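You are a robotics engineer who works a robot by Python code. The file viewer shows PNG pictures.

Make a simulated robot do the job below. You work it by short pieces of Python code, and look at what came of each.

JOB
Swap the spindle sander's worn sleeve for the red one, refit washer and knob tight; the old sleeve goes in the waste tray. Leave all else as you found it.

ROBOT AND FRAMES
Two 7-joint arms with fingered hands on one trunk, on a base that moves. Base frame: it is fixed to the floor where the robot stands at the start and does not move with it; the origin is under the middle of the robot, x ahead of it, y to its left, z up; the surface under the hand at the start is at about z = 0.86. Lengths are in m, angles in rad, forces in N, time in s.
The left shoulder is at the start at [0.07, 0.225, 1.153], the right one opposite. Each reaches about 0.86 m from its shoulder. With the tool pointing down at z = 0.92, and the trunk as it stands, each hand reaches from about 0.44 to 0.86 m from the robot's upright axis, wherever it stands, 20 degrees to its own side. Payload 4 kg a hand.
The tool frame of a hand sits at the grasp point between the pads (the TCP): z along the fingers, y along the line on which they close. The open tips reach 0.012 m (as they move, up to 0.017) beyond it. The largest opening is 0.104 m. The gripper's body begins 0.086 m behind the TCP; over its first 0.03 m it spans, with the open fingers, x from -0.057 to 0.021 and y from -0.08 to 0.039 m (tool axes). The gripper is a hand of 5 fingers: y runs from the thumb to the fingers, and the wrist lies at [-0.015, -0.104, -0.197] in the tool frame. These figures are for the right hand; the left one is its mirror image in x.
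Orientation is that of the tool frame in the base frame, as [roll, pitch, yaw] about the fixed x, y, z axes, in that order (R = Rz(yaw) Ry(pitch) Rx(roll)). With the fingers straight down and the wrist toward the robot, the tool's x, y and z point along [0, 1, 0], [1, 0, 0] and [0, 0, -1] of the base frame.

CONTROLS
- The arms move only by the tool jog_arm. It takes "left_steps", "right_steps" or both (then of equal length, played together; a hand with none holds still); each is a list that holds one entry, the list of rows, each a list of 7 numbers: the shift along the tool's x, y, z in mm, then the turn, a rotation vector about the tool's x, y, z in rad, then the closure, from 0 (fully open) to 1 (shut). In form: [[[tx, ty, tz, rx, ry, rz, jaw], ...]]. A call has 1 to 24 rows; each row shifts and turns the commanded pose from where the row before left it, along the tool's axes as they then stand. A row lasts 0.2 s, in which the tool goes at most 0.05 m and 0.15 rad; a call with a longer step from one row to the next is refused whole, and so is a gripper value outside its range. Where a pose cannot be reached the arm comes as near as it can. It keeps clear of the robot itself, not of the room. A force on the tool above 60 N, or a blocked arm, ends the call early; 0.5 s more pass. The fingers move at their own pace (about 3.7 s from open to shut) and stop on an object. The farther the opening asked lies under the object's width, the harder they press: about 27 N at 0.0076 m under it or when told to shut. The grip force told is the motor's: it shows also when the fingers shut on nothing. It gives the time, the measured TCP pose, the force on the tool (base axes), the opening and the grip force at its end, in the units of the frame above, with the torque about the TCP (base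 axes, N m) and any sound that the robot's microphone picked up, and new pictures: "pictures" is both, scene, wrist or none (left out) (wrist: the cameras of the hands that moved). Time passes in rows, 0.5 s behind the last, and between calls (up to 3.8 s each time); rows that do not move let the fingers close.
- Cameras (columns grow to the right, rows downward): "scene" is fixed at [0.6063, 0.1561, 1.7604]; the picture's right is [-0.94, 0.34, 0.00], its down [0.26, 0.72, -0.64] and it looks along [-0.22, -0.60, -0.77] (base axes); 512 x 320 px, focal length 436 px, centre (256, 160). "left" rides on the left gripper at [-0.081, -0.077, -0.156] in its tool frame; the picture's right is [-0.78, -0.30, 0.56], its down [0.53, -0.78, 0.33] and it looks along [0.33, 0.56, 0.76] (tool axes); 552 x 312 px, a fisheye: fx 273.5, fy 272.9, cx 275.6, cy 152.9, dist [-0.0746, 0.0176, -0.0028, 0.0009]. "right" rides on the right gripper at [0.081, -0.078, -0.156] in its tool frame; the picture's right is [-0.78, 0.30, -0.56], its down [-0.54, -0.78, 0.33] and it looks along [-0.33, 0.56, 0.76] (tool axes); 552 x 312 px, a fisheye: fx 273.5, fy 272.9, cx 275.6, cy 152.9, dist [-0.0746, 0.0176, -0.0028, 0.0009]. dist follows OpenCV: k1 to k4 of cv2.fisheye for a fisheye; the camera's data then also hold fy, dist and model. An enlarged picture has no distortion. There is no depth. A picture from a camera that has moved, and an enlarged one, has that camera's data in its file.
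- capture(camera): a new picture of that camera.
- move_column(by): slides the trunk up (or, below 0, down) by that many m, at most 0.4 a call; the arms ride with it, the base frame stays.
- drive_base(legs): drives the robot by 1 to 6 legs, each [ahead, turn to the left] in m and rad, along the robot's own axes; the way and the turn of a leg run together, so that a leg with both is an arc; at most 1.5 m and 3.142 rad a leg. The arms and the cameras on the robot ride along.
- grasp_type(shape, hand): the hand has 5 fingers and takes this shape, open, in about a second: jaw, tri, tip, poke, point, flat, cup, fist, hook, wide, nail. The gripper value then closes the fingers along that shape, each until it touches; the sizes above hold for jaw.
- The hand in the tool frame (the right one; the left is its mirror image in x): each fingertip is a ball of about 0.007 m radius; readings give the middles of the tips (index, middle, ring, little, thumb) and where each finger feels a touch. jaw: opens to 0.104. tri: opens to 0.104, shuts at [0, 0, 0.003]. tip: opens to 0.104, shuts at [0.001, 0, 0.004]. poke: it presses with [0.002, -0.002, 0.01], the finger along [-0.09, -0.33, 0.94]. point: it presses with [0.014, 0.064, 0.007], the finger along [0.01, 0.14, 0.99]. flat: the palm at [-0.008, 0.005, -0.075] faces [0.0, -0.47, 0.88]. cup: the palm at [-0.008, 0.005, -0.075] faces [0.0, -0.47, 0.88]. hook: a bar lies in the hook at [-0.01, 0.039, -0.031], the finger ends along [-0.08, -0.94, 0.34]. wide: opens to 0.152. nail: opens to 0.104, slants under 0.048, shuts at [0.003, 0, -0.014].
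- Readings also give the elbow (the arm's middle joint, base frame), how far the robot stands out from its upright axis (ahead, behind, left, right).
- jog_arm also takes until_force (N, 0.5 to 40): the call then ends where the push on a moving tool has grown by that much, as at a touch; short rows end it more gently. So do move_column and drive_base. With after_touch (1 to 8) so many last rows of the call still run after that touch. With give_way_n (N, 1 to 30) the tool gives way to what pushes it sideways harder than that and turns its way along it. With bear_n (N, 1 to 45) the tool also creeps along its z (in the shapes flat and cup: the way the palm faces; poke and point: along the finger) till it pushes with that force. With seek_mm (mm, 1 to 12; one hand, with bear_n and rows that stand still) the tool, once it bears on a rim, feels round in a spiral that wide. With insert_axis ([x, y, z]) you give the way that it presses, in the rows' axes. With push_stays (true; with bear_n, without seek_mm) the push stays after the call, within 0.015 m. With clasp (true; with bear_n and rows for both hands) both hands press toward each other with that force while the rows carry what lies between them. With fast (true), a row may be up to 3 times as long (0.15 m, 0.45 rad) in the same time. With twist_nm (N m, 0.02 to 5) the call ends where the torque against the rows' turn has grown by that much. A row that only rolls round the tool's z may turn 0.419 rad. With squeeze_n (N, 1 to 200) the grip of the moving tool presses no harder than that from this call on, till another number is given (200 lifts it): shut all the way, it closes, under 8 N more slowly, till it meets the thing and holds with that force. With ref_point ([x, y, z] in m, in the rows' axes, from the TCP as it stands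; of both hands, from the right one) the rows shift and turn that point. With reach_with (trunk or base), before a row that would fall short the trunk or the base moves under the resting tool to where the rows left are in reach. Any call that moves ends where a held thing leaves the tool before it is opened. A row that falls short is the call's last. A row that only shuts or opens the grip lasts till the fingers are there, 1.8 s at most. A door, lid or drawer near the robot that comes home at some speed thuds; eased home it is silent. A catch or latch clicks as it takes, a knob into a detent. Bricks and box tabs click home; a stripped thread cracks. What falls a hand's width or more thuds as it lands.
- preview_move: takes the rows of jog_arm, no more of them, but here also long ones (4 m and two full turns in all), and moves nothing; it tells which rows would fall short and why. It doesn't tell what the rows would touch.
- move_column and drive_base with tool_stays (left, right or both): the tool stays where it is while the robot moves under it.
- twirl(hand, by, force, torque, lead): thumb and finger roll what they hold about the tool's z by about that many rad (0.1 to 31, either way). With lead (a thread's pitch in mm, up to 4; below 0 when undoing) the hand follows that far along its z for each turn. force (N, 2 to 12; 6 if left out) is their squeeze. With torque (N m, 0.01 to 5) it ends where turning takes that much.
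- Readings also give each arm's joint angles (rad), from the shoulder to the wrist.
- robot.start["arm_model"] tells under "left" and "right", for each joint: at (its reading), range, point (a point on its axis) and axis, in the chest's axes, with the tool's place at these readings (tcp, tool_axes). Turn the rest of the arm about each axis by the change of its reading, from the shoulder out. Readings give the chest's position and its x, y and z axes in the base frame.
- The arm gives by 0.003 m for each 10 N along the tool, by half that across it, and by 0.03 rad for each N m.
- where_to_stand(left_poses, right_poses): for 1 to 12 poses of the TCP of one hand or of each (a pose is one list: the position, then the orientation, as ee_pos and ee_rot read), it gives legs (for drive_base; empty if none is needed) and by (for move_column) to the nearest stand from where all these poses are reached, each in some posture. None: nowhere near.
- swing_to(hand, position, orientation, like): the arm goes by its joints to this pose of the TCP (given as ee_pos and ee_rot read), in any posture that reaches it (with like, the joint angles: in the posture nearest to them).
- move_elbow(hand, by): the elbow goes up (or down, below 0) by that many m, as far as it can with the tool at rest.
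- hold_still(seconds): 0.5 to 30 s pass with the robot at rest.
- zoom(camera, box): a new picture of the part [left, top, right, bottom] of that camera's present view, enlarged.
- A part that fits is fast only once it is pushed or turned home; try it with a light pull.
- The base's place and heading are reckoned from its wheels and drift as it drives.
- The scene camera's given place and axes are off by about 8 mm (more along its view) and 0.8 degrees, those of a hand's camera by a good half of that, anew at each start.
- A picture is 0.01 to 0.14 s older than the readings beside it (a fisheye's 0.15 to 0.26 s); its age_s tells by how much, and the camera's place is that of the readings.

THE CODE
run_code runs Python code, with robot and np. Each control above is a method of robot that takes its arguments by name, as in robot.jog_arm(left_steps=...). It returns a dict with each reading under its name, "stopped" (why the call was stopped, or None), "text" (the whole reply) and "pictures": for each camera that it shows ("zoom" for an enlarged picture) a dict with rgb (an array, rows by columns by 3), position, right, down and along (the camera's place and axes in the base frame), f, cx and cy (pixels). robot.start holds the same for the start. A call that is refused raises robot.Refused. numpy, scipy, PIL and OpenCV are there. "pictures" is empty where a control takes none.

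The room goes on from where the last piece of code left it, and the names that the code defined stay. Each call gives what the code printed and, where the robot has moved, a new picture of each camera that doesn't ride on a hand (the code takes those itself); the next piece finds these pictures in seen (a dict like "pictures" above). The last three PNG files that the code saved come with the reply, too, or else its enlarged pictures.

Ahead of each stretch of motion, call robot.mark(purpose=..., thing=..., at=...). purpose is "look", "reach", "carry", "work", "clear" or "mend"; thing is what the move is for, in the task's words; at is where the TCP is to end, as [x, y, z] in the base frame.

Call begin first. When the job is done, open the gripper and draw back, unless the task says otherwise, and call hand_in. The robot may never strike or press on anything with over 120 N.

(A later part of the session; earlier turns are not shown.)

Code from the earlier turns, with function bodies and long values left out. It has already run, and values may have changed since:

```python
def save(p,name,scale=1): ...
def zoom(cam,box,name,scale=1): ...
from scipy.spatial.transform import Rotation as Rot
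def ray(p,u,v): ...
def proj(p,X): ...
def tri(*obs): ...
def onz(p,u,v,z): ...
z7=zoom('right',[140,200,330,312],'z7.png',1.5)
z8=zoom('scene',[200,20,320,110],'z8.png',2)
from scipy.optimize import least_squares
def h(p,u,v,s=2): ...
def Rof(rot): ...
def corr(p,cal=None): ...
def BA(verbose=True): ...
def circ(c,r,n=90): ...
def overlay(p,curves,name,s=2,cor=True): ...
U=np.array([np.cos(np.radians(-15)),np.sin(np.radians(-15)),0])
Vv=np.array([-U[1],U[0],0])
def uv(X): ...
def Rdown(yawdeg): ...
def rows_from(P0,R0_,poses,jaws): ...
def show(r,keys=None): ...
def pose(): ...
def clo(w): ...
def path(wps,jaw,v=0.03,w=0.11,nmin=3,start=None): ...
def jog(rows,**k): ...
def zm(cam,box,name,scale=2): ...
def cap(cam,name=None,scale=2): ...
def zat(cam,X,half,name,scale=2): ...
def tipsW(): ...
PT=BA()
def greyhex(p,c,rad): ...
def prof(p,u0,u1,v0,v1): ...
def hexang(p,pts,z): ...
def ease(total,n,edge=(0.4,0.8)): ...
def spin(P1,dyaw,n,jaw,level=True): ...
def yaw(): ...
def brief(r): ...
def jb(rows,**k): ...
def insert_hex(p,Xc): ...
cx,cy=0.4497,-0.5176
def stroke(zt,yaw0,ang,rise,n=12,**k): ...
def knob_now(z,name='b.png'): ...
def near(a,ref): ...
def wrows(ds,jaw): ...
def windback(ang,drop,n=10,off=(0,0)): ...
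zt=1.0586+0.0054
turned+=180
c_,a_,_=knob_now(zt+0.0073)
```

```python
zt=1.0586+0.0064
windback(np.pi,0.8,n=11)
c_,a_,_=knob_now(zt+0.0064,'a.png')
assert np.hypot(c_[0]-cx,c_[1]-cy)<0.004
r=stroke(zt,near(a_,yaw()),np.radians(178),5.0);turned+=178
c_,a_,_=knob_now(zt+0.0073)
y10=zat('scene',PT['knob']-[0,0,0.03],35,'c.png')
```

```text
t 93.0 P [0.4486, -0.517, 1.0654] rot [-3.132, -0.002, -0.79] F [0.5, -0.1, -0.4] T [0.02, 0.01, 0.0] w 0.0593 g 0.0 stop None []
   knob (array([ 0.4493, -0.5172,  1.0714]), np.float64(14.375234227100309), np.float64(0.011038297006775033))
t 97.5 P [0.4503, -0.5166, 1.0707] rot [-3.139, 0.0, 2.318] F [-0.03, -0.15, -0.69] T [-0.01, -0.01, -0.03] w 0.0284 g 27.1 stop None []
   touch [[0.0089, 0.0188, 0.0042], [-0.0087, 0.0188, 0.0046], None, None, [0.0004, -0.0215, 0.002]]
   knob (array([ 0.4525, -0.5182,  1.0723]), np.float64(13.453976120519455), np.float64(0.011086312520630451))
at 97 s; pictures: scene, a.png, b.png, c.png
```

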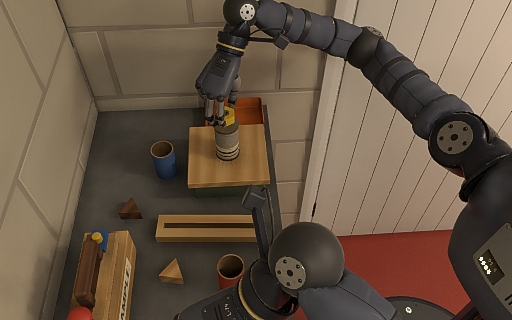

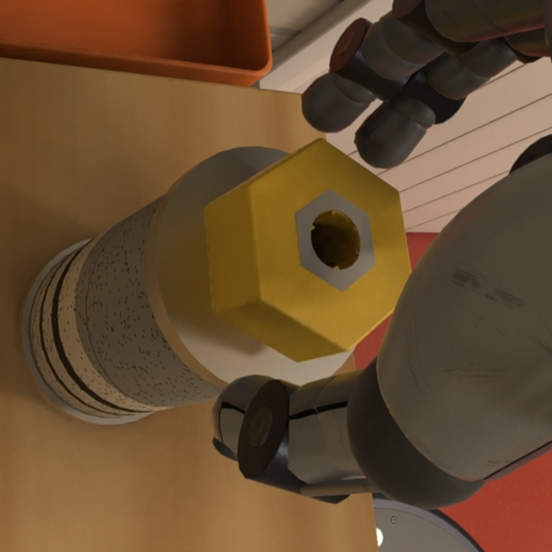

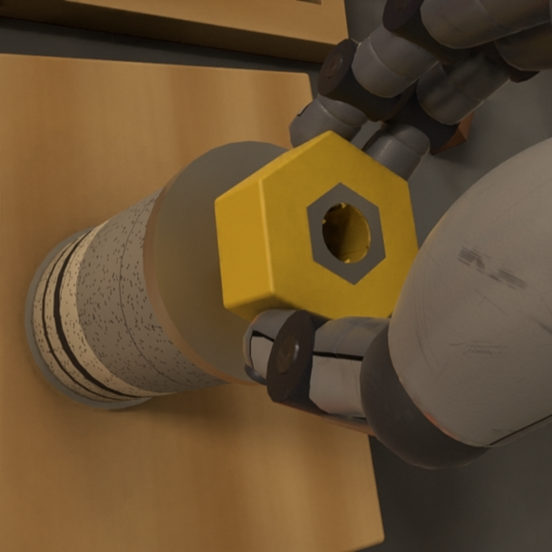

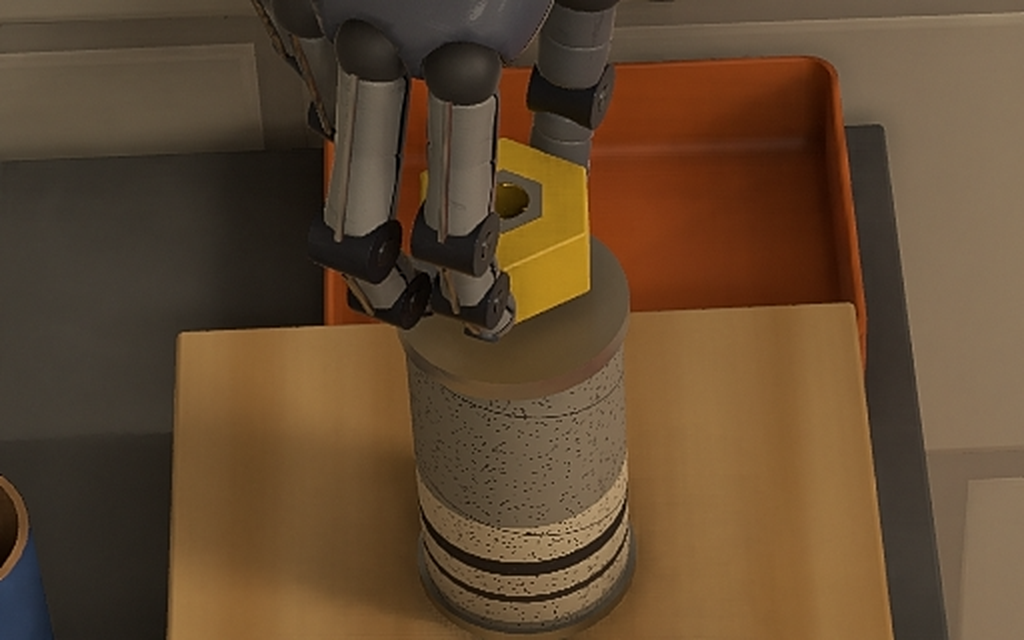

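```python
def W(u,v,z): return u*U+v*Vv+np.array([0,0,z])
spot=W(0.508,-0.441,0)
def at(p,z): return np.array([p[0],p[1],z])
def go(rows,**k):
    for i in range(0,len(rows),24):
        part=rows[i:i+24]
        pv=robot.preview_move(right_steps=[part]);assert 'every row is in reach' in pv['text'],pv['text']
        r=jb(part,**k)
        if r['stopped']: break
    return r
def mark(pu,th,p): robot.mark(purpose=pu,thing=th,at=[float(x) for x in p])
C=np.array([cx,cy,0])
mark('carry','knob',at(spot,0.9555))
rows=path([(at(C,1.083),Rdown(126)),(at(spot,1.068),Rdown(68)),(at(spot,0.964),Rdown(45))],1.0,v=0.025,w=0.12);print(len(rows))
go(rows)
jb([[0,0,2,0,0,0,1.0]]*8,until_force=2.5)
c_=zat('right',at(spot,0.95),90,'b.png',1.5);y10=zat('scene',PT['knob']-[0,0,0.05],45,'c.png')
```

```text
17
t 101.2 P [0.3749, -0.5594, 0.9657] rot [3.136, 0.006, 0.786] F [0.1, 0.1, 0.0] T [-0.02, 0.01, 0.0] w 0.0287 g 26.9 stop None []
   touch [[0.0098, 0.0194, 0.0043], [-0.0093, 0.0185, 0.0041], None, None, [0.0004, -0.0201, 0.0028]]
t 102.7 P [0.3749, -0.5595, 0.9574] rot [-3.138, 0.01, 0.785] F [-0.6, -0.2, 0.4] T [-0.02, -0.02, -0.01] w 0.0291 g 27.1 stop stopped in row 5 (right hand): the force on the tool changed by as much as was asked; the commanded pose now lies on the row's line, as far along as the tool got ["stopped in row 5 (right hand): the force on the tool changed by as much as was asked; the commanded pose now lies on the row's line, as far along as the tool got"]
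   touch [[0.008, 0.019, 0.004], [-0.0092, 0.0178, 0.0042], None, None, [0.0002, -0.021, 0.0036]]
at 103 s; pictures: scene, b.png, c.png
```

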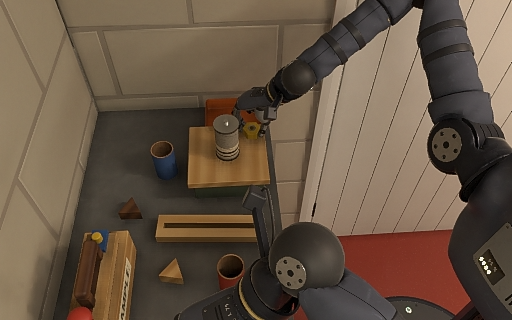

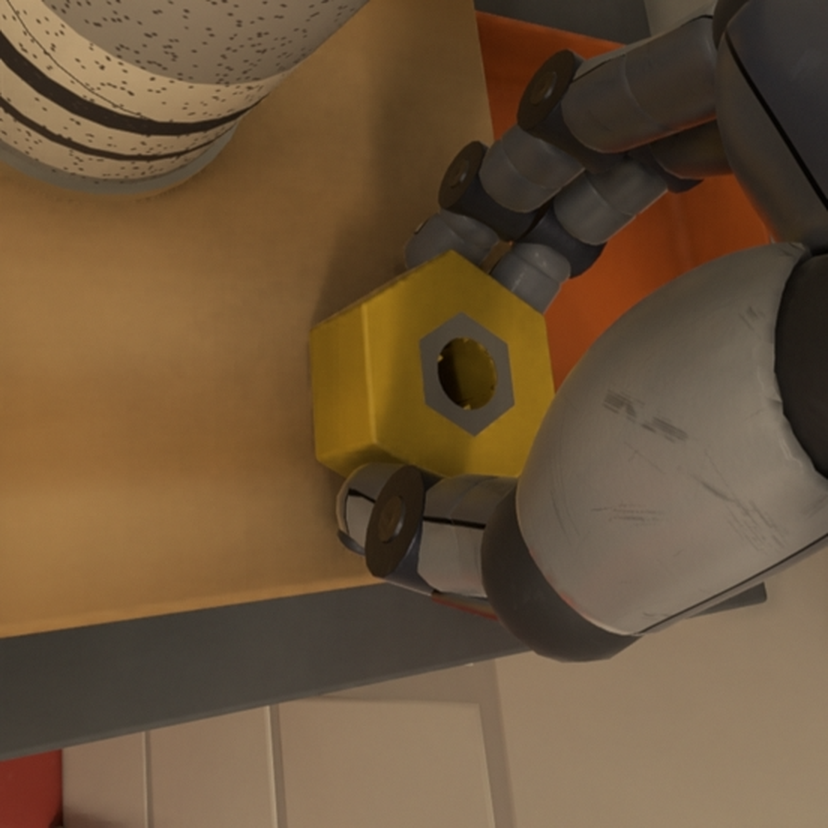

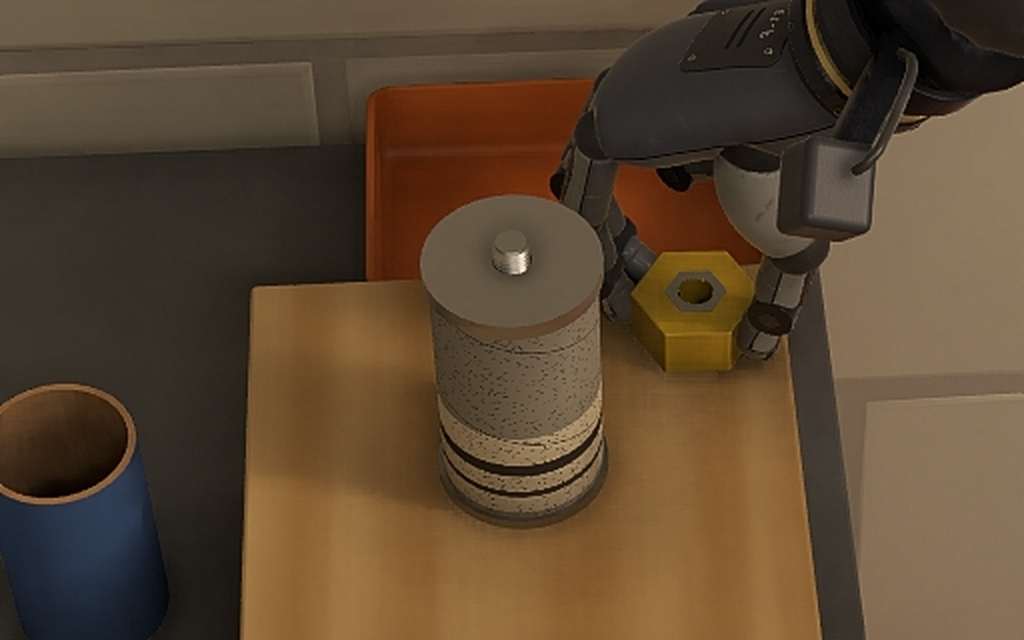

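```python
KP=pose()[0].copy()
mark('reach','washer',at(C,1.046))
rows=[[0,0,0,0,0,0,clo(0.054)]]+path([(at(KP,1.062),Rdown(50)),(at((KP+C)/2,1.078),Rdown(62)),(at(C,1.068),Rdown(75))],clo(0.076),v=0.03,w=0.12);print(len(rows))
go(rows)
w1=zat('right',at(C,1.04),70,'b.png',2);w2=zat('scene',at(C,1.03),35,'c.png');w3=zat('right',at(KP,0.96),50,'a.png',1.5)
```

```text
11
t 106.2 P [0.4484, -0.5171, 1.0695] rot [3.133, 0.001, 1.308] F [-0.8, 1.3, 0.0] T [0.01, 0.0, -0.02] w 0.0772 g 0.0 stop None []
at 106 s; pictures: scene, b.png, c.png, a.png
```

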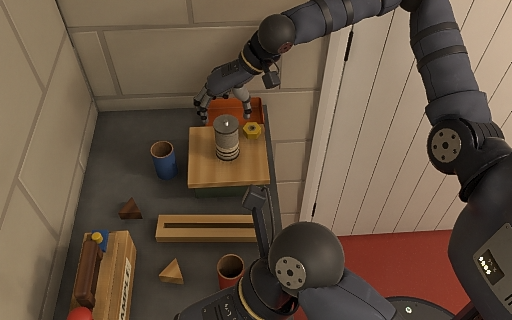

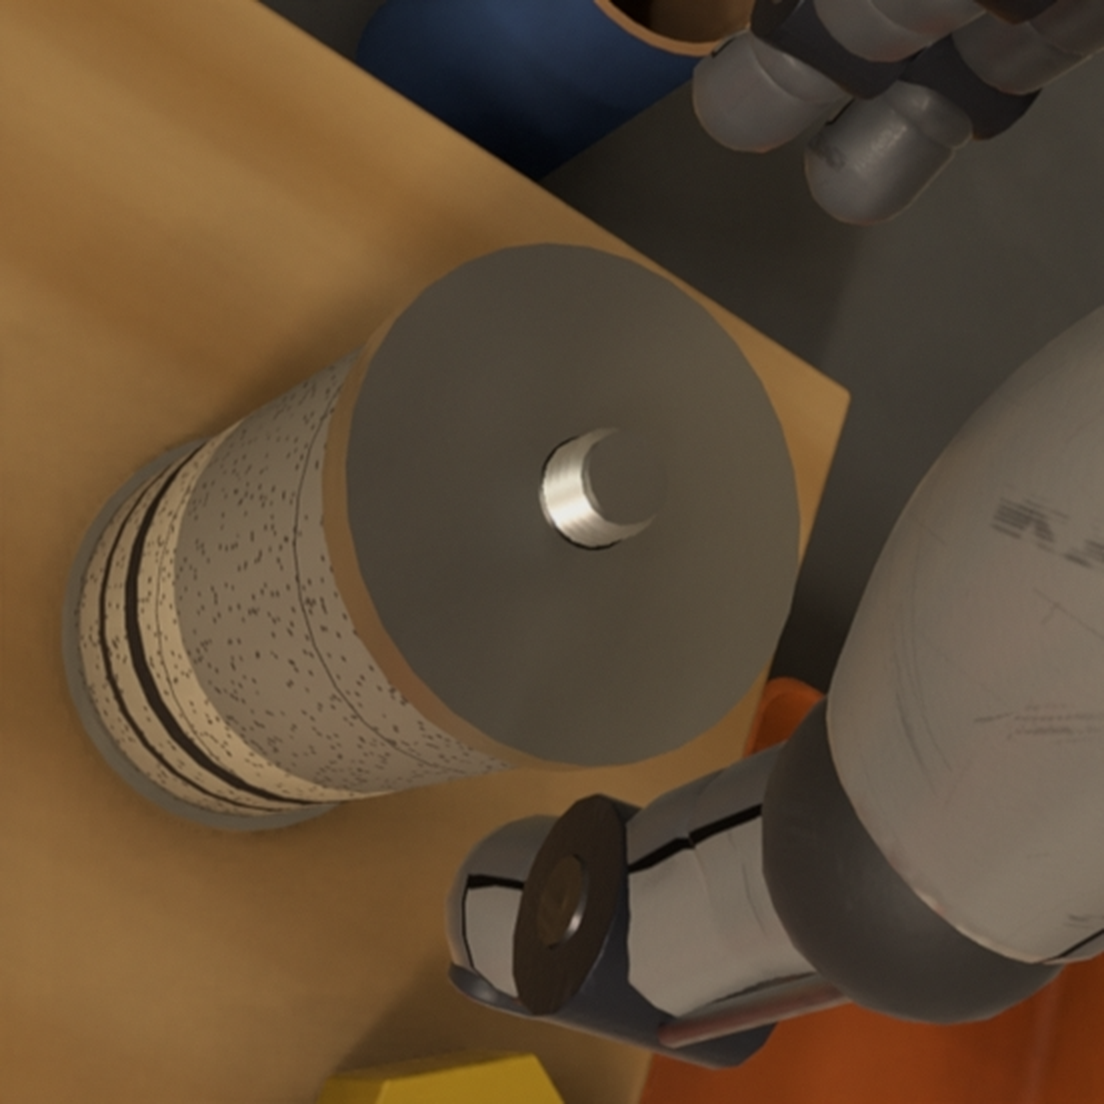

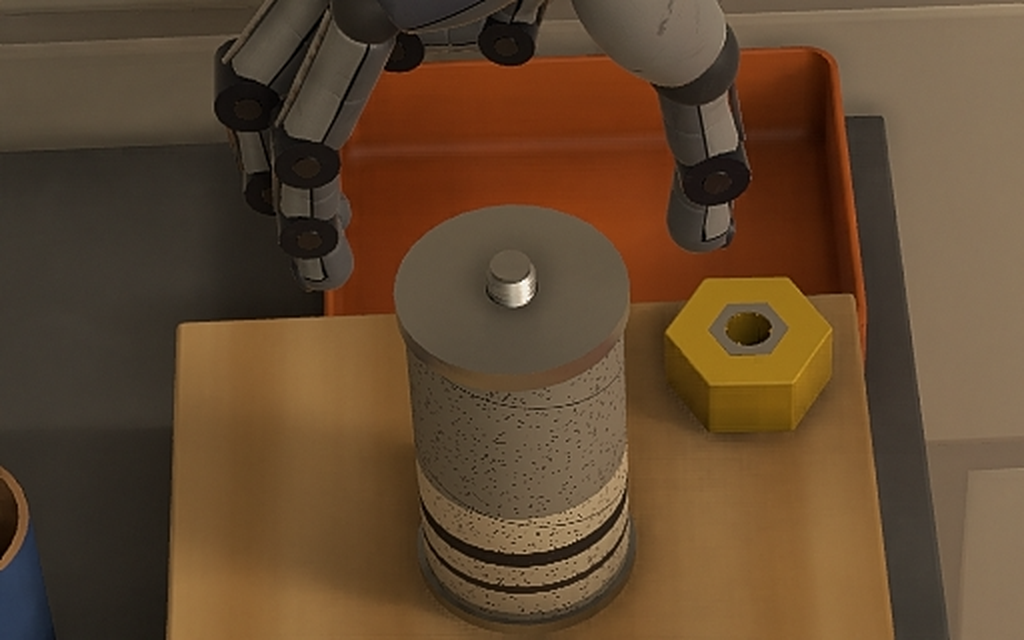

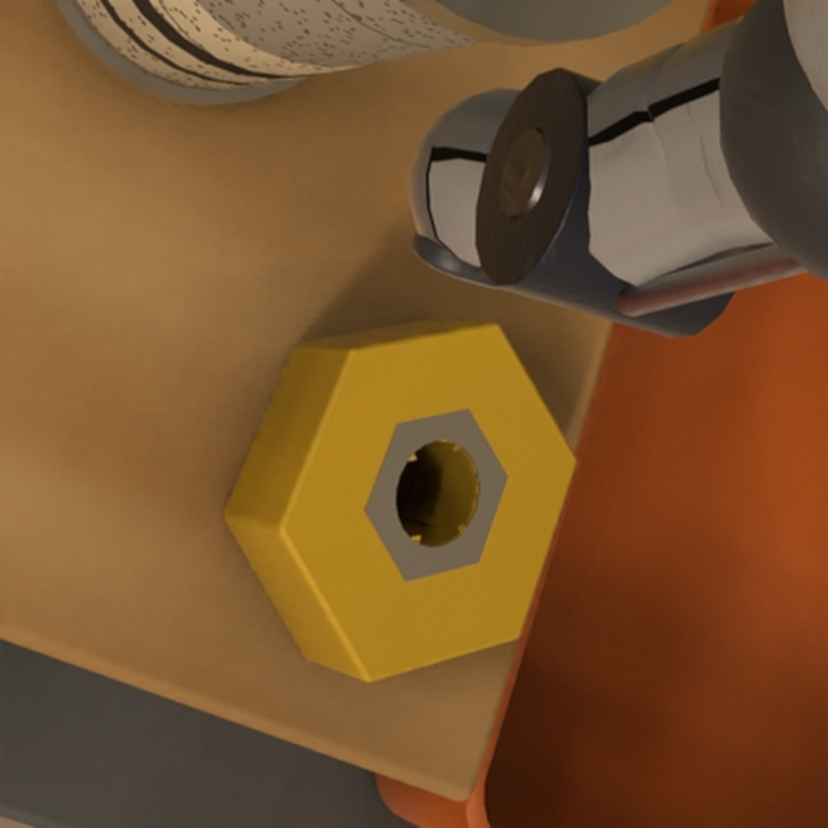

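```python
def fitcirc(obs,c0,r0,fix_r=False,fix_z=False):
    def f(x):
        res=[]
        for p,pts,s_ in obs:
            q=corr(p)
            for u,v in pts:
                X=onz(q,*h(p,u,v,s_)[1:],x[2]);res.append(np.linalg.norm(X[:2]-x[:2])-x[3])
        if fix_r: res.append(100*(x[3]-r0))
        if fix_z: res.append(100*(x[2]-c0[2]))
        return np.array(res)*1000
    s_=least_squares(f,np.r_[c0,r0],x_scale=0.001);return s_.x,round(float(np.sqrt(np.mean(s_.fun**2))),2)
wa=[(w1,[(550,243),(347,470),(800,530),(600,765),(400,302),(733,335),(420,685),(745,695)],2),(w2,[(512,205),(394,288),(630,290),(512,376),(430,228),(595,228)],2)]
print('washer top',fitcirc(wa,at(C,1.045),0.029))
print('washer bottom',fitcirc([(w1,[(322,480),(338,588),(392,685),(480,752),(335,400)],2),(w2,[(512,391),(440,372),(585,373)],2)],at(C,1.04),0.0291,fix_r=True))
print('stud top',tri(h(corr(w1),627,477),h(corr(w2),510,266)))
print('stud base',fitcirc([(w1,[(541,490),(552,527),(590,547),(552,456),(575,437)],2),(w2,[(487,288),(537,288),(512,307)],2)],at(C,1.045),0.006))
print('knob',tri(h(corr(w3),437,494,1.5),h(corr(w2),749,329)))
print('T1',tri(h(corr(w1),850,393),h(corr(w2),178,324)),'T4',tri(h(corr(w3),469,800,1.5),h(corr(w2),853,294)))
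```

```text
washer top (array([ 0.4499, -0.5159,  1.0459,  0.0293]), 0.55)
washer bottom (array([ 0.4492, -0.5148,  1.0417,  0.0291]), 0.15)
stud top (array([ 0.45  , -0.5163,  1.0535]), [0.0005, 0.0005])
stud base (array([ 0.4499, -0.5162,  1.0456,  0.0064]), 0.37)
knob (array([ 0.3738, -0.5569,  0.9648]), [0.0006, 0.0006])
T1 (array([ 0.519 , -0.6286,  0.9427]), [0.0004, 0.0004]) T4 (array([ 0.3349, -0.5796,  0.9435]), [0.0007, 0.0007])
at 106 s; pictures: none, as the robot has not moved
```

```python
C=np.array([0.4499,-0.5168,0])
go(path([(at(C,1.0468),Rdown(75))],clo(0.070),v=0.012))
P0,_=pose();d=(at(C,1.0465)-P0)*1000
rows=(wrows([d],clo(0.066)) if np.linalg.norm(d)>0.9 else [])+[[0,0,0,0,0,0,1.0]]*4
show(robot.jog_arm(right_steps=[rows],squeeze_n=10))
w1=zat('right',at(C,1.04),75,'b.png',2);w2=zat('scene',at(C,1.03),35,'c.png')
```

```text
t 107.3 P [0.4506, -0.5177, 1.0454] rot [-3.141, 0.0, 1.308] F [-0.3, 1.0, 0.0] T [0.02, 0.01, 0.01] w 0.0707 g 0.1 stop None []
t: 109.6
right_ee_pos: [0.4483, -0.5175, 1.0481]
right_ee_rot: [-3.141, 0.0, 1.308]
right_wrist_force: [-0.1, 1.2, 0.4]
right_mean force: [0.36, 0.2, 0.17]
right_ft_torque: [-0.01, -0.01, -0.01]
right_gripper_width: 0.0492
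right_finger_force: 10.0
right_shape: tri
right_fingertips: [[0.0093, 0.0317, 0.004], [-0.0082, 0.0326, 0.0038], [-0.0229, -0.0063, -0.0636], [-0.0357, -0.0083, -0.0676], [0.0009, -0.035, 0.0032]]
right_touch: [[0.0075, 0.0252, 0.0041], [-0.0066, 0.0267, 0.0043], -, -, [-0.0002, -0.0287, 0.003]]
right_joint angles: [0.353, 2.049, -0.433, 1.911, 1.672, -0.805, 0.527]
right_elbow: [0.0351, -0.5195, 1.2929]
right joints allow a turn about the tool's z of: [3.142, -1.745]
chest position: [-0.0001, -0.002, 1.1505]
at 110 s; pictures: scene, b.png, c.png
```

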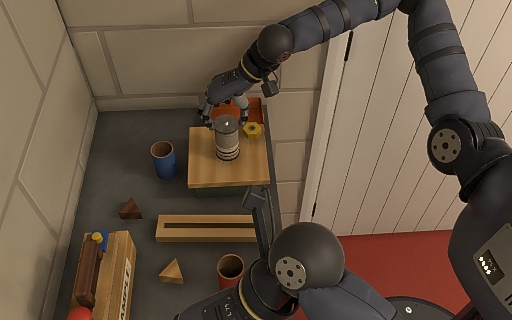

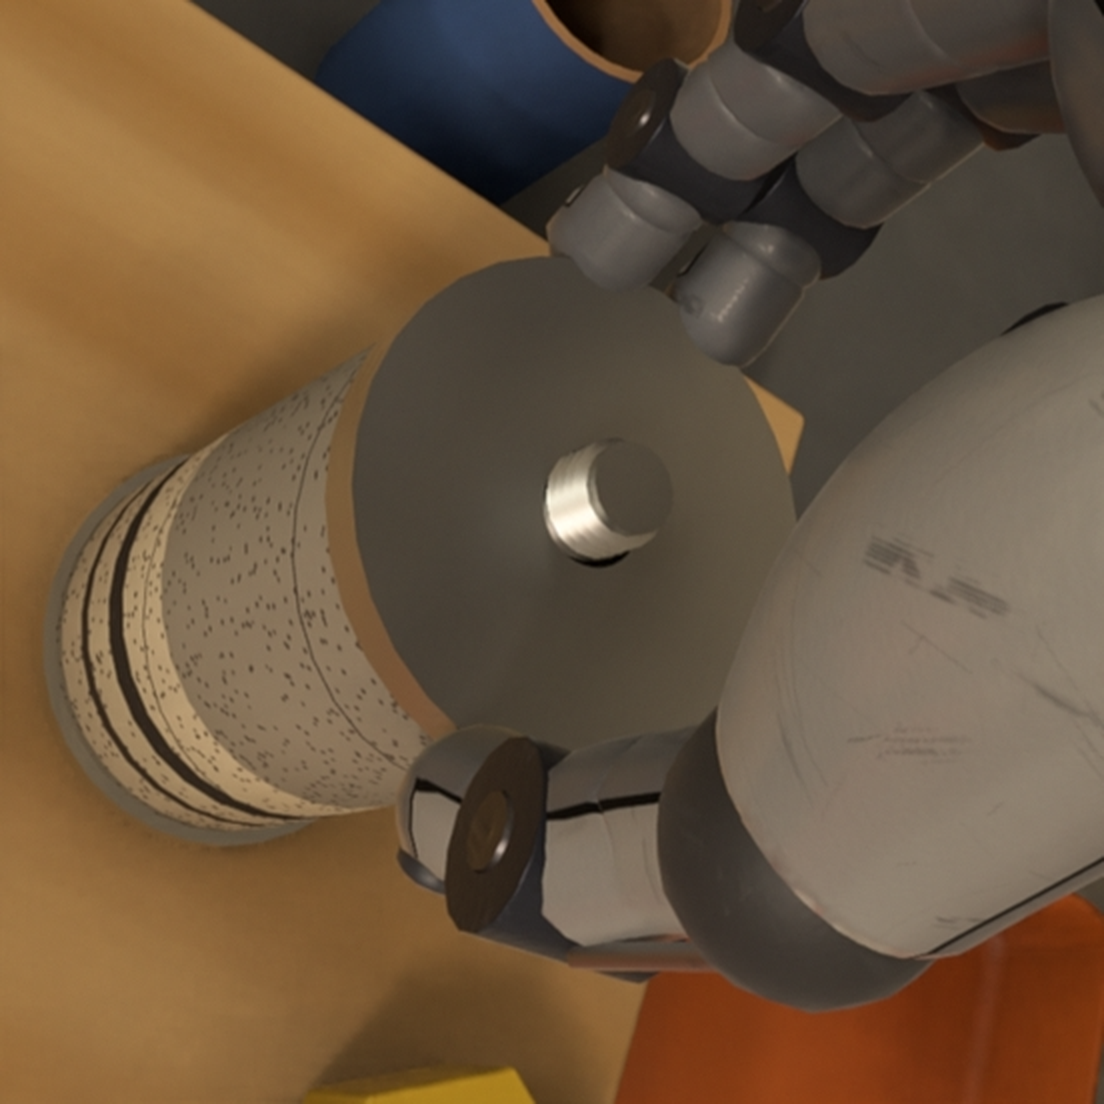

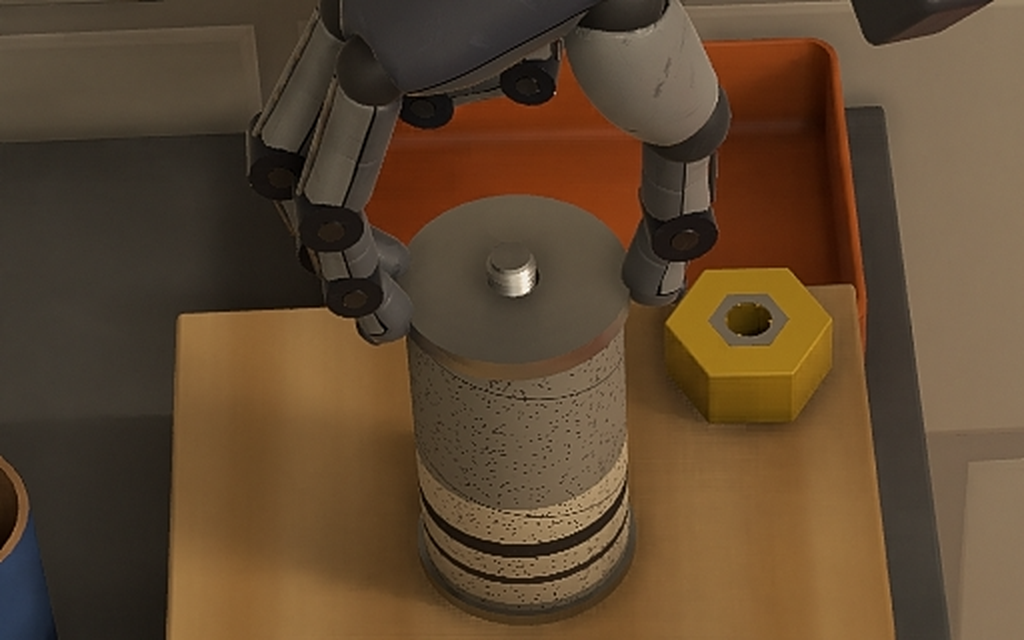

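```python
KS=np.array([0.3742,-0.5583,0])
mark('carry','washer',at(KS,0.971))
WP=pose()[0].copy()
jb([[0,0,-a,0,0,0,1.0] for a in [2,3,3,4,5,5,4]],until_force=6)
w1=zat('right',at(C,1.05),75,'b.png',1.5);w2=zat('scene',at(C,1.04),35,'c.png')
```

```text
t 111.5 P [0.4505, -0.5158, 1.0744] rot [3.14, 0.0, 1.308] F [0.0, 0.2, 0.5] T [-0.03, -0.01, 0.01] w 0.0491 g 9.9 stop None []
   touch [[0.0064, 0.0261, 0.0047], [-0.0063, 0.0274, 0.0041], None, None, [-0.0013, -0.0295, 0.003]]
at 111 s; pictures: scene, b.png, c.png
```

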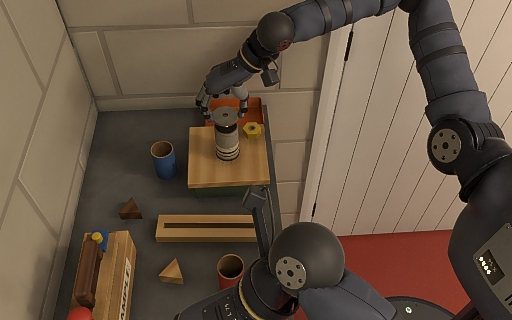

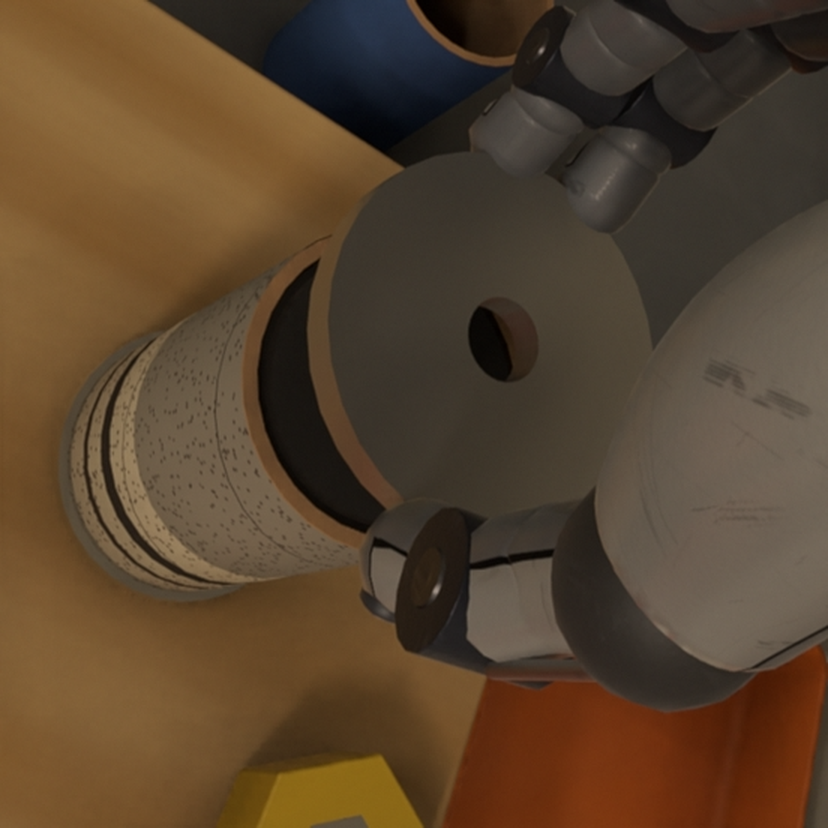

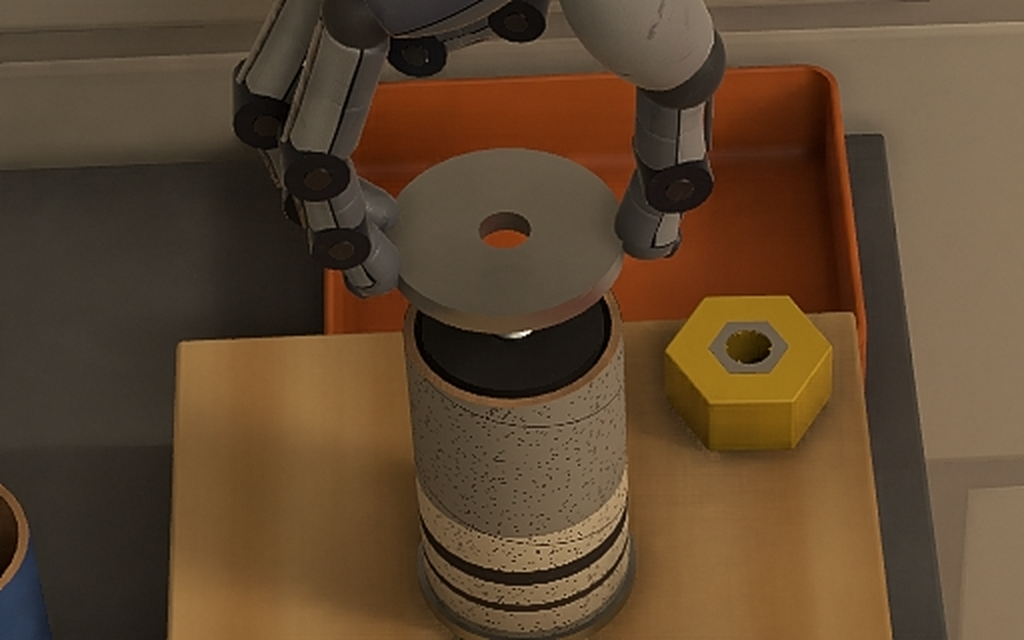

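```python
rows=path([(at(KS+0.15*(C-KS),1.066),Rdown(56)),(at(KS,1.02),Rdown(47)),(at(KS,0.979),Rdown(45))],1.0,v=0.025,w=0.12);print(len(rows))
go(rows)
jb([[0,0,2,0,0,0,1.0]]*7,until_force=1.8)
w1=zat('right',at(KS,0.96),90,'b.png',1.5);w2=zat('scene',at(C,1.01),40,'c.png')
```

```text
9
t 113.6 P [0.3751, -0.558, 0.9771] rot [-3.132, -0.005, 0.79] F [-0.3, 0.0, -0.7] T [-0.02, -0.01, 0.01] w 0.0493 g 9.9 stop None []
   touch [[0.0068, 0.026, 0.0041], [-0.0087, 0.0263, 0.0033], None, None, [-0.0009, -0.0303, 0.0029]]
t 115.0 P [0.3748, -0.5566, 0.9723] rot [-3.133, -0.005, 0.79] F [0.6, -0.4, -0.1] T [-0.01, -0.01, -0.01] w 0.0498 g 10.4 stop stopped in row 5 (right hand): the force on the tool changed by as much as was asked; the commanded pose now lies on the row's line, as far along as the tool got ["stopped in row 5 (right hand): the force on the tool changed by as much as was asked; the commanded pose now lies on the row's line, as far along as the tool got"]
   touch [[0.0072, 0.0257, 0.0033], [-0.007, 0.0257, 0.0035], None, None, [-0.0025, -0.0298, 0.0021]]
at 115 s; pictures: scene, b.png, c.png
```

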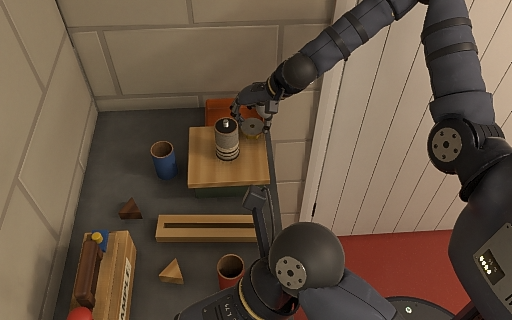

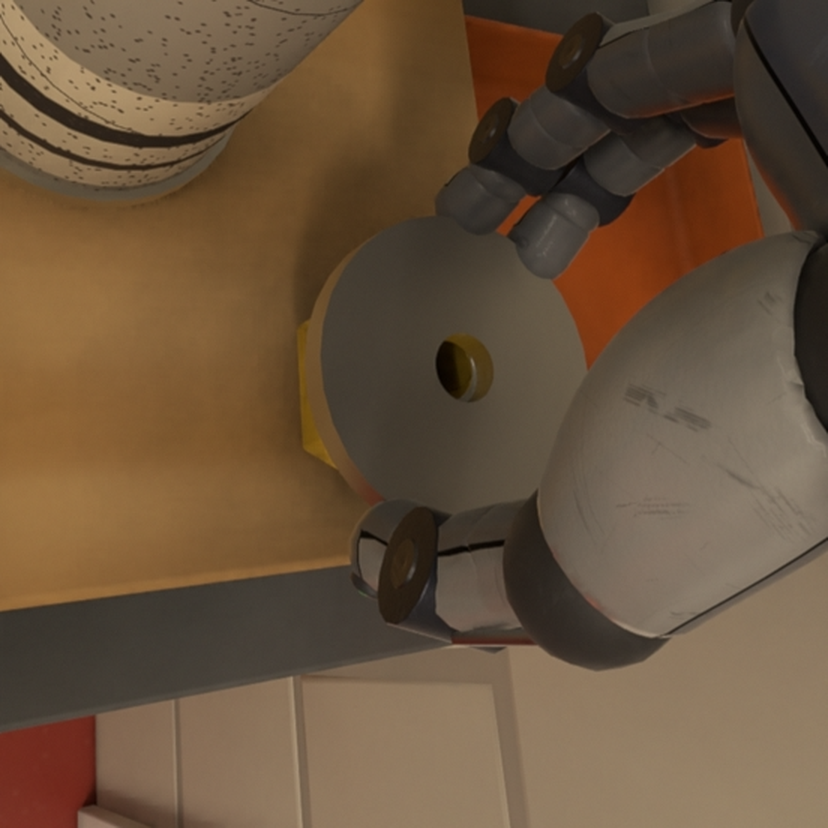

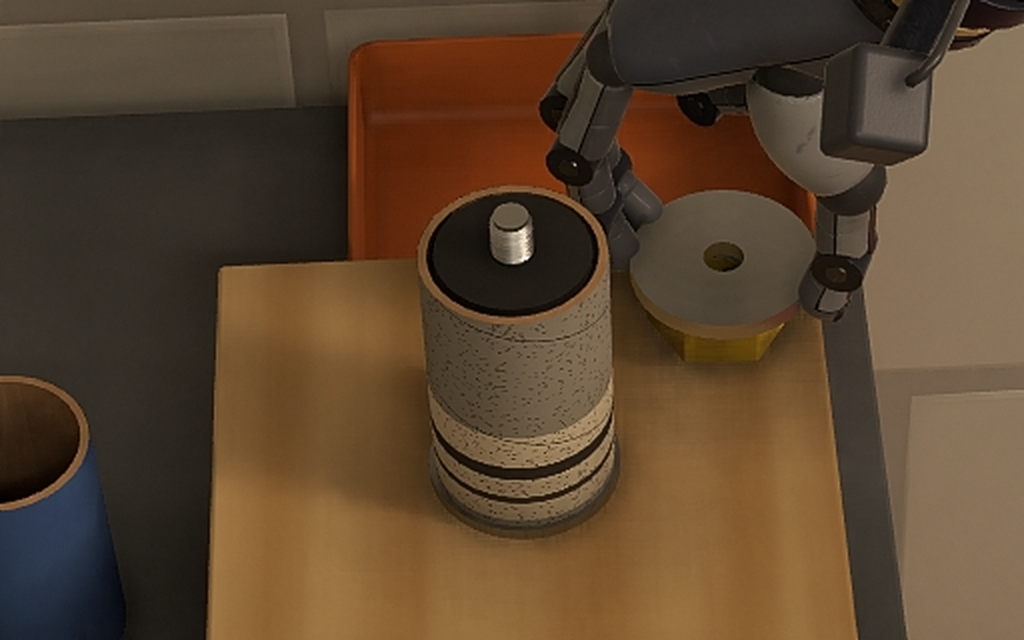

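```python
WS=pose()[0].copy()
mark('reach','worn sleeve',at(C,1.027))
rows=[[0,0,0,0,0,0,clo(0.074)]]+path([(at(WS,1.058),Rdown(50)),(at((WS+C)/2,1.077),Rdown(62)),(at(C,1.064),Rdown(70))],clo(0.076),v=0.03,w=0.12);print(len(rows))
go(rows)
w1=zat('right',at(C,1.035),70,'a.png',2)
go(path([(at(C,1.027),Rdown(70))],clo(0.066),v=0.015))
show(robot.jog_arm(right_steps=[[[0,0,0,0,0,0,1.0]]*3],squeeze_n=12))
w3=zat('right',at(C,1.02),80,'b.png',1.5);w2=zat('scene',at(C,1.02),40,'c.png')
```

```text
9
t 118.1 P [0.4517, -0.5185, 1.064] rot [-3.141, 0.005, 1.221] F [0.1, -0.1, 0.4] T [0.04, -0.01, -0.01] w 0.0749 g 0.1 stop None []
t 119.3 P [0.4479, -0.5169, 1.0269] rot [-3.141, -0.005, 1.221] F [0.3, -0.3, -0.3] T [0.0, 0.0, -0.01] w 0.0652 g 0.1 stop None []
t: 121.4
right_ee_pos: [0.4478, -0.5167, 1.0268]
right_ee_rot: [3.141, -0.005, 1.222]
right_wrist_force: [-0.4, 0.6, 0.2]
right_mean force: [0.01, -0.12, -0.02]
right_ft_torque: [0.0, 0.0, -0.02]
right_gripper_width: 0.0448
right_finger_force: 12.0
right_shape: tri
right_fingertips: [[0.0091, 0.0287, 0.004], [-0.0077, 0.03, 0.0044], [-0.0253, -0.0057, -0.0647], [-0.0354, -0.0058, -0.0693], [0.0007, -0.0309, 0.0034]]
right_touch: [[0.0061, 0.0245, 0.0037], [-0.0078, 0.0251, 0.0039], -, -, [-0.0013, -0.0261, 0.0027]]
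right_joint angles: [0.279, 2.077, -0.445, 1.951, 1.566, -0.745, 0.723]
right_elbow: [0.0455, -0.5171, 1.3019]
right joints allow a turn about the tool's z of: [2.967, -1.92]
chest position: [0.0008, 0.0003, 1.1521]
at 121 s; pictures: scene, a.png, b.png, c.png
```

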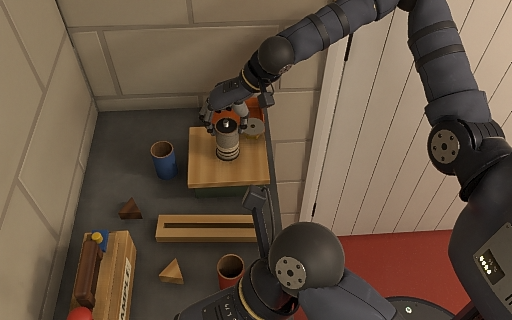

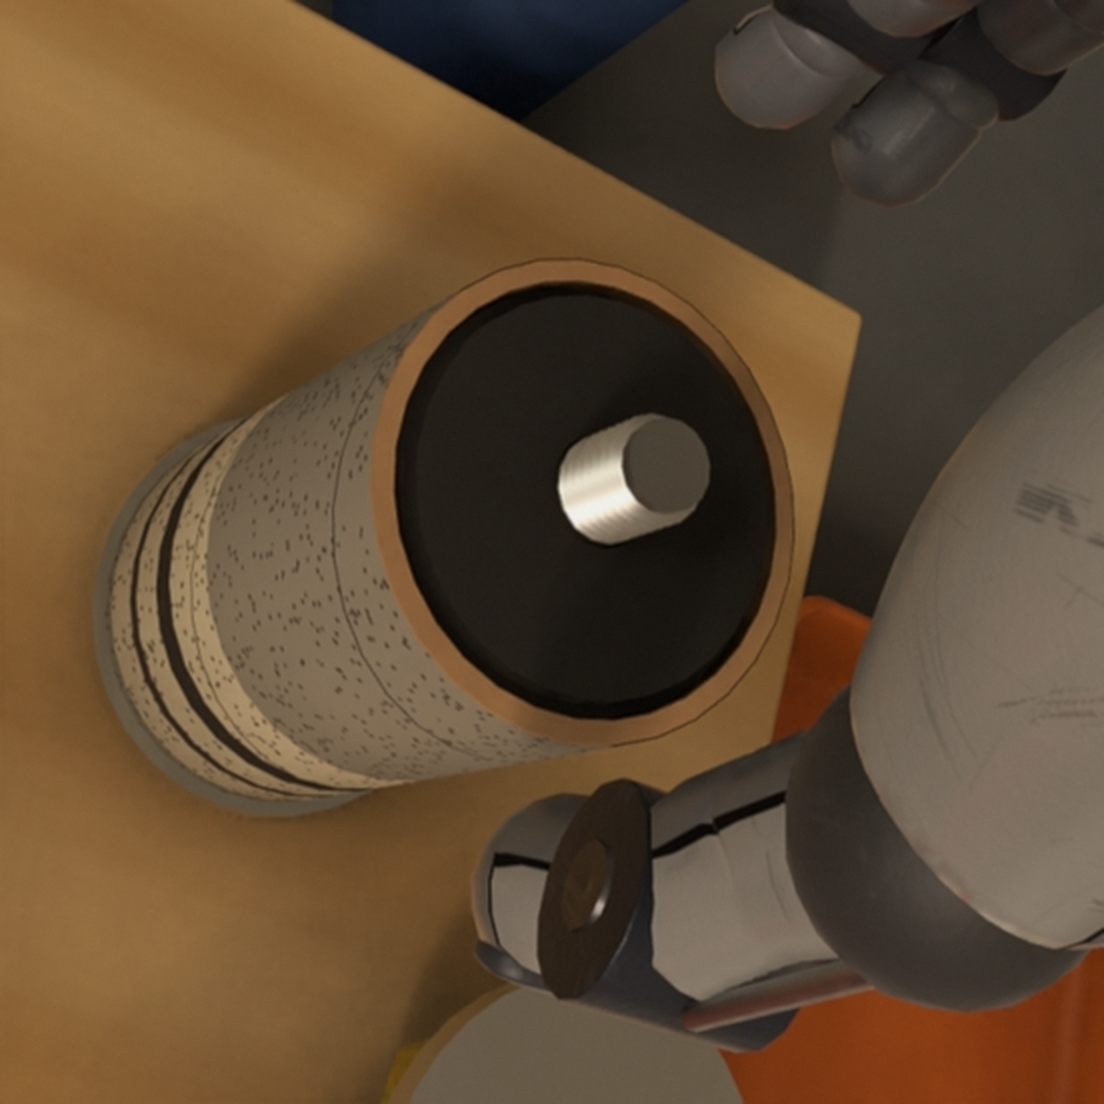

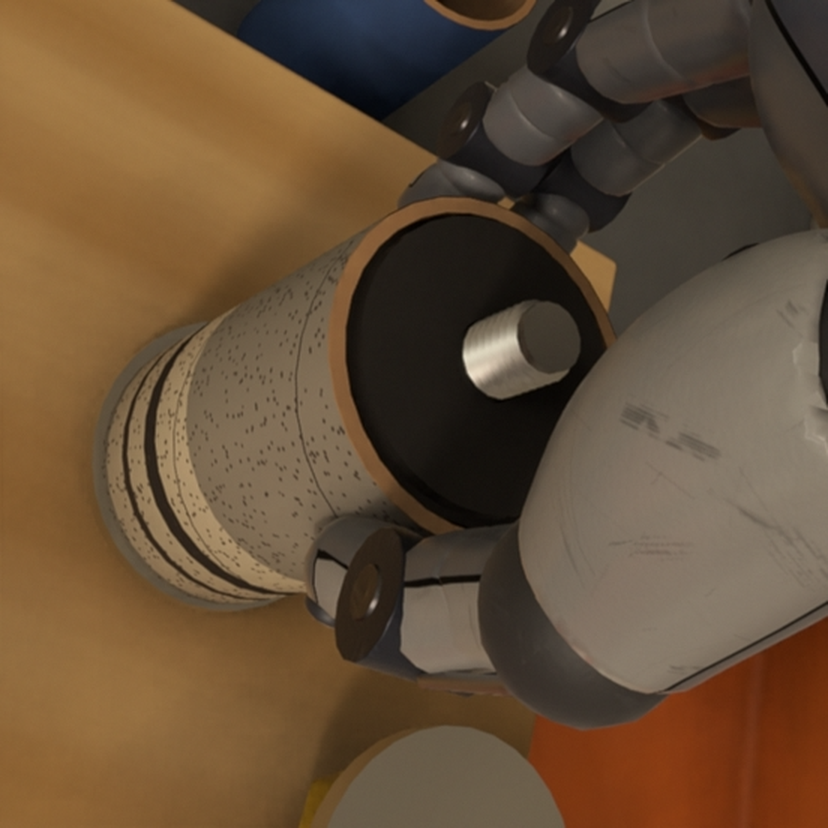

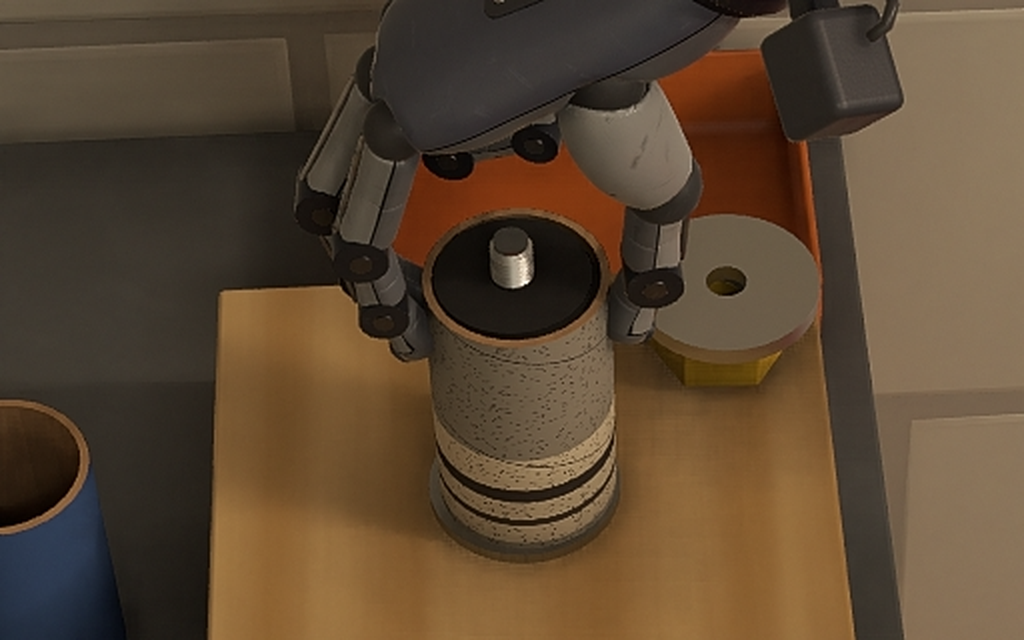

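```python
SP=pose()[0].copy()
for nm,ob in {'tray far-front':[h(z8,520,552),h(z7,625,690,1.5)],'tray far-back':[h(z8,128,567),h(z7,750,398,1.5)],'bench corner':[h(z8,560,603),h(z7,576,727,1.5)]}.items():
    print(nm,uv(tri(*[(corr(p),u,v) for p,u,v in ob])[0]))
print('nf',uv(onz(corr(z7),450/1.5,535/1.5,0.898)),uv(onz(corr(w1),808/2,600/2,0.898)))
print('sleeve top',fitcirc([(w1,[(568,258),(371,480),(793,520),(600,746),(430,310),(735,350),(430,655),(740,680)],2)],at(C,1.0405),0.027,fix_z=True),fitcirc([(w1,[(568,282),(394,485),(776,520),(605,719),(445,330),(720,365),(445,640),(725,660)],2)],at(C,1.0405),0.024,fix_z=True))
mark('work','worn sleeve',at(SP,1.147))
r=jb(wrows([[0.3,0,3],[0.3,0,4],[0.3,0,5],[0,0,5],[0,0,5]],1.0),until_force=8)
if not r['stopped']:
    jb(wrows([[0,0,a] for a in ease(98,10)],1.0))
w3=cap('right','b.png');w2=zat('scene',at(C,1.07),45,'c.png')
```

```text
tray far-front [ 0.4689 -0.6222  0.8998]
tray far-back [ 0.6265 -0.627   0.8935]
bench corner [ 0.4498 -0.6394  0.8536]
nf [ 0.471  -0.5053  0.898 ] [ 0.6245 -0.5027  0.898 ]
sleeve top (array([ 0.4496, -0.5147,  1.0405,  0.0265]), 0.17) (array([ 0.4494, -0.5145,  1.0405,  0.0238]), 0.22)
t 122.9 P [0.448, -0.5163, 1.0489] rot [3.141, -0.005, 1.222] F [0.4, 0.5, -0.6] T [-0.01, -0.04, -0.02] w 0.0447 g 12.4 stop None []
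   touch [[0.0073, 0.025, 0.0045], [-0.0078, 0.025, 0.004], None, None, [-0.001, -0.0263, 0.0026]]
t 125.4 P [0.4491, -0.5145, 1.1488] rot [-3.14, -0.005, 1.222] F [0.1, -0.3, 0.0] T [0.02, -0.03, -0.01] w 0.0447 g 11.7 stop None []
   touch [[0.0064, 0.0239, 0.0043], [-0.0075, 0.0247, 0.0052], None, None, [-0.0013, -0.026, 0.0027]]
at 125 s; pictures: scene, b.png, c.png
```

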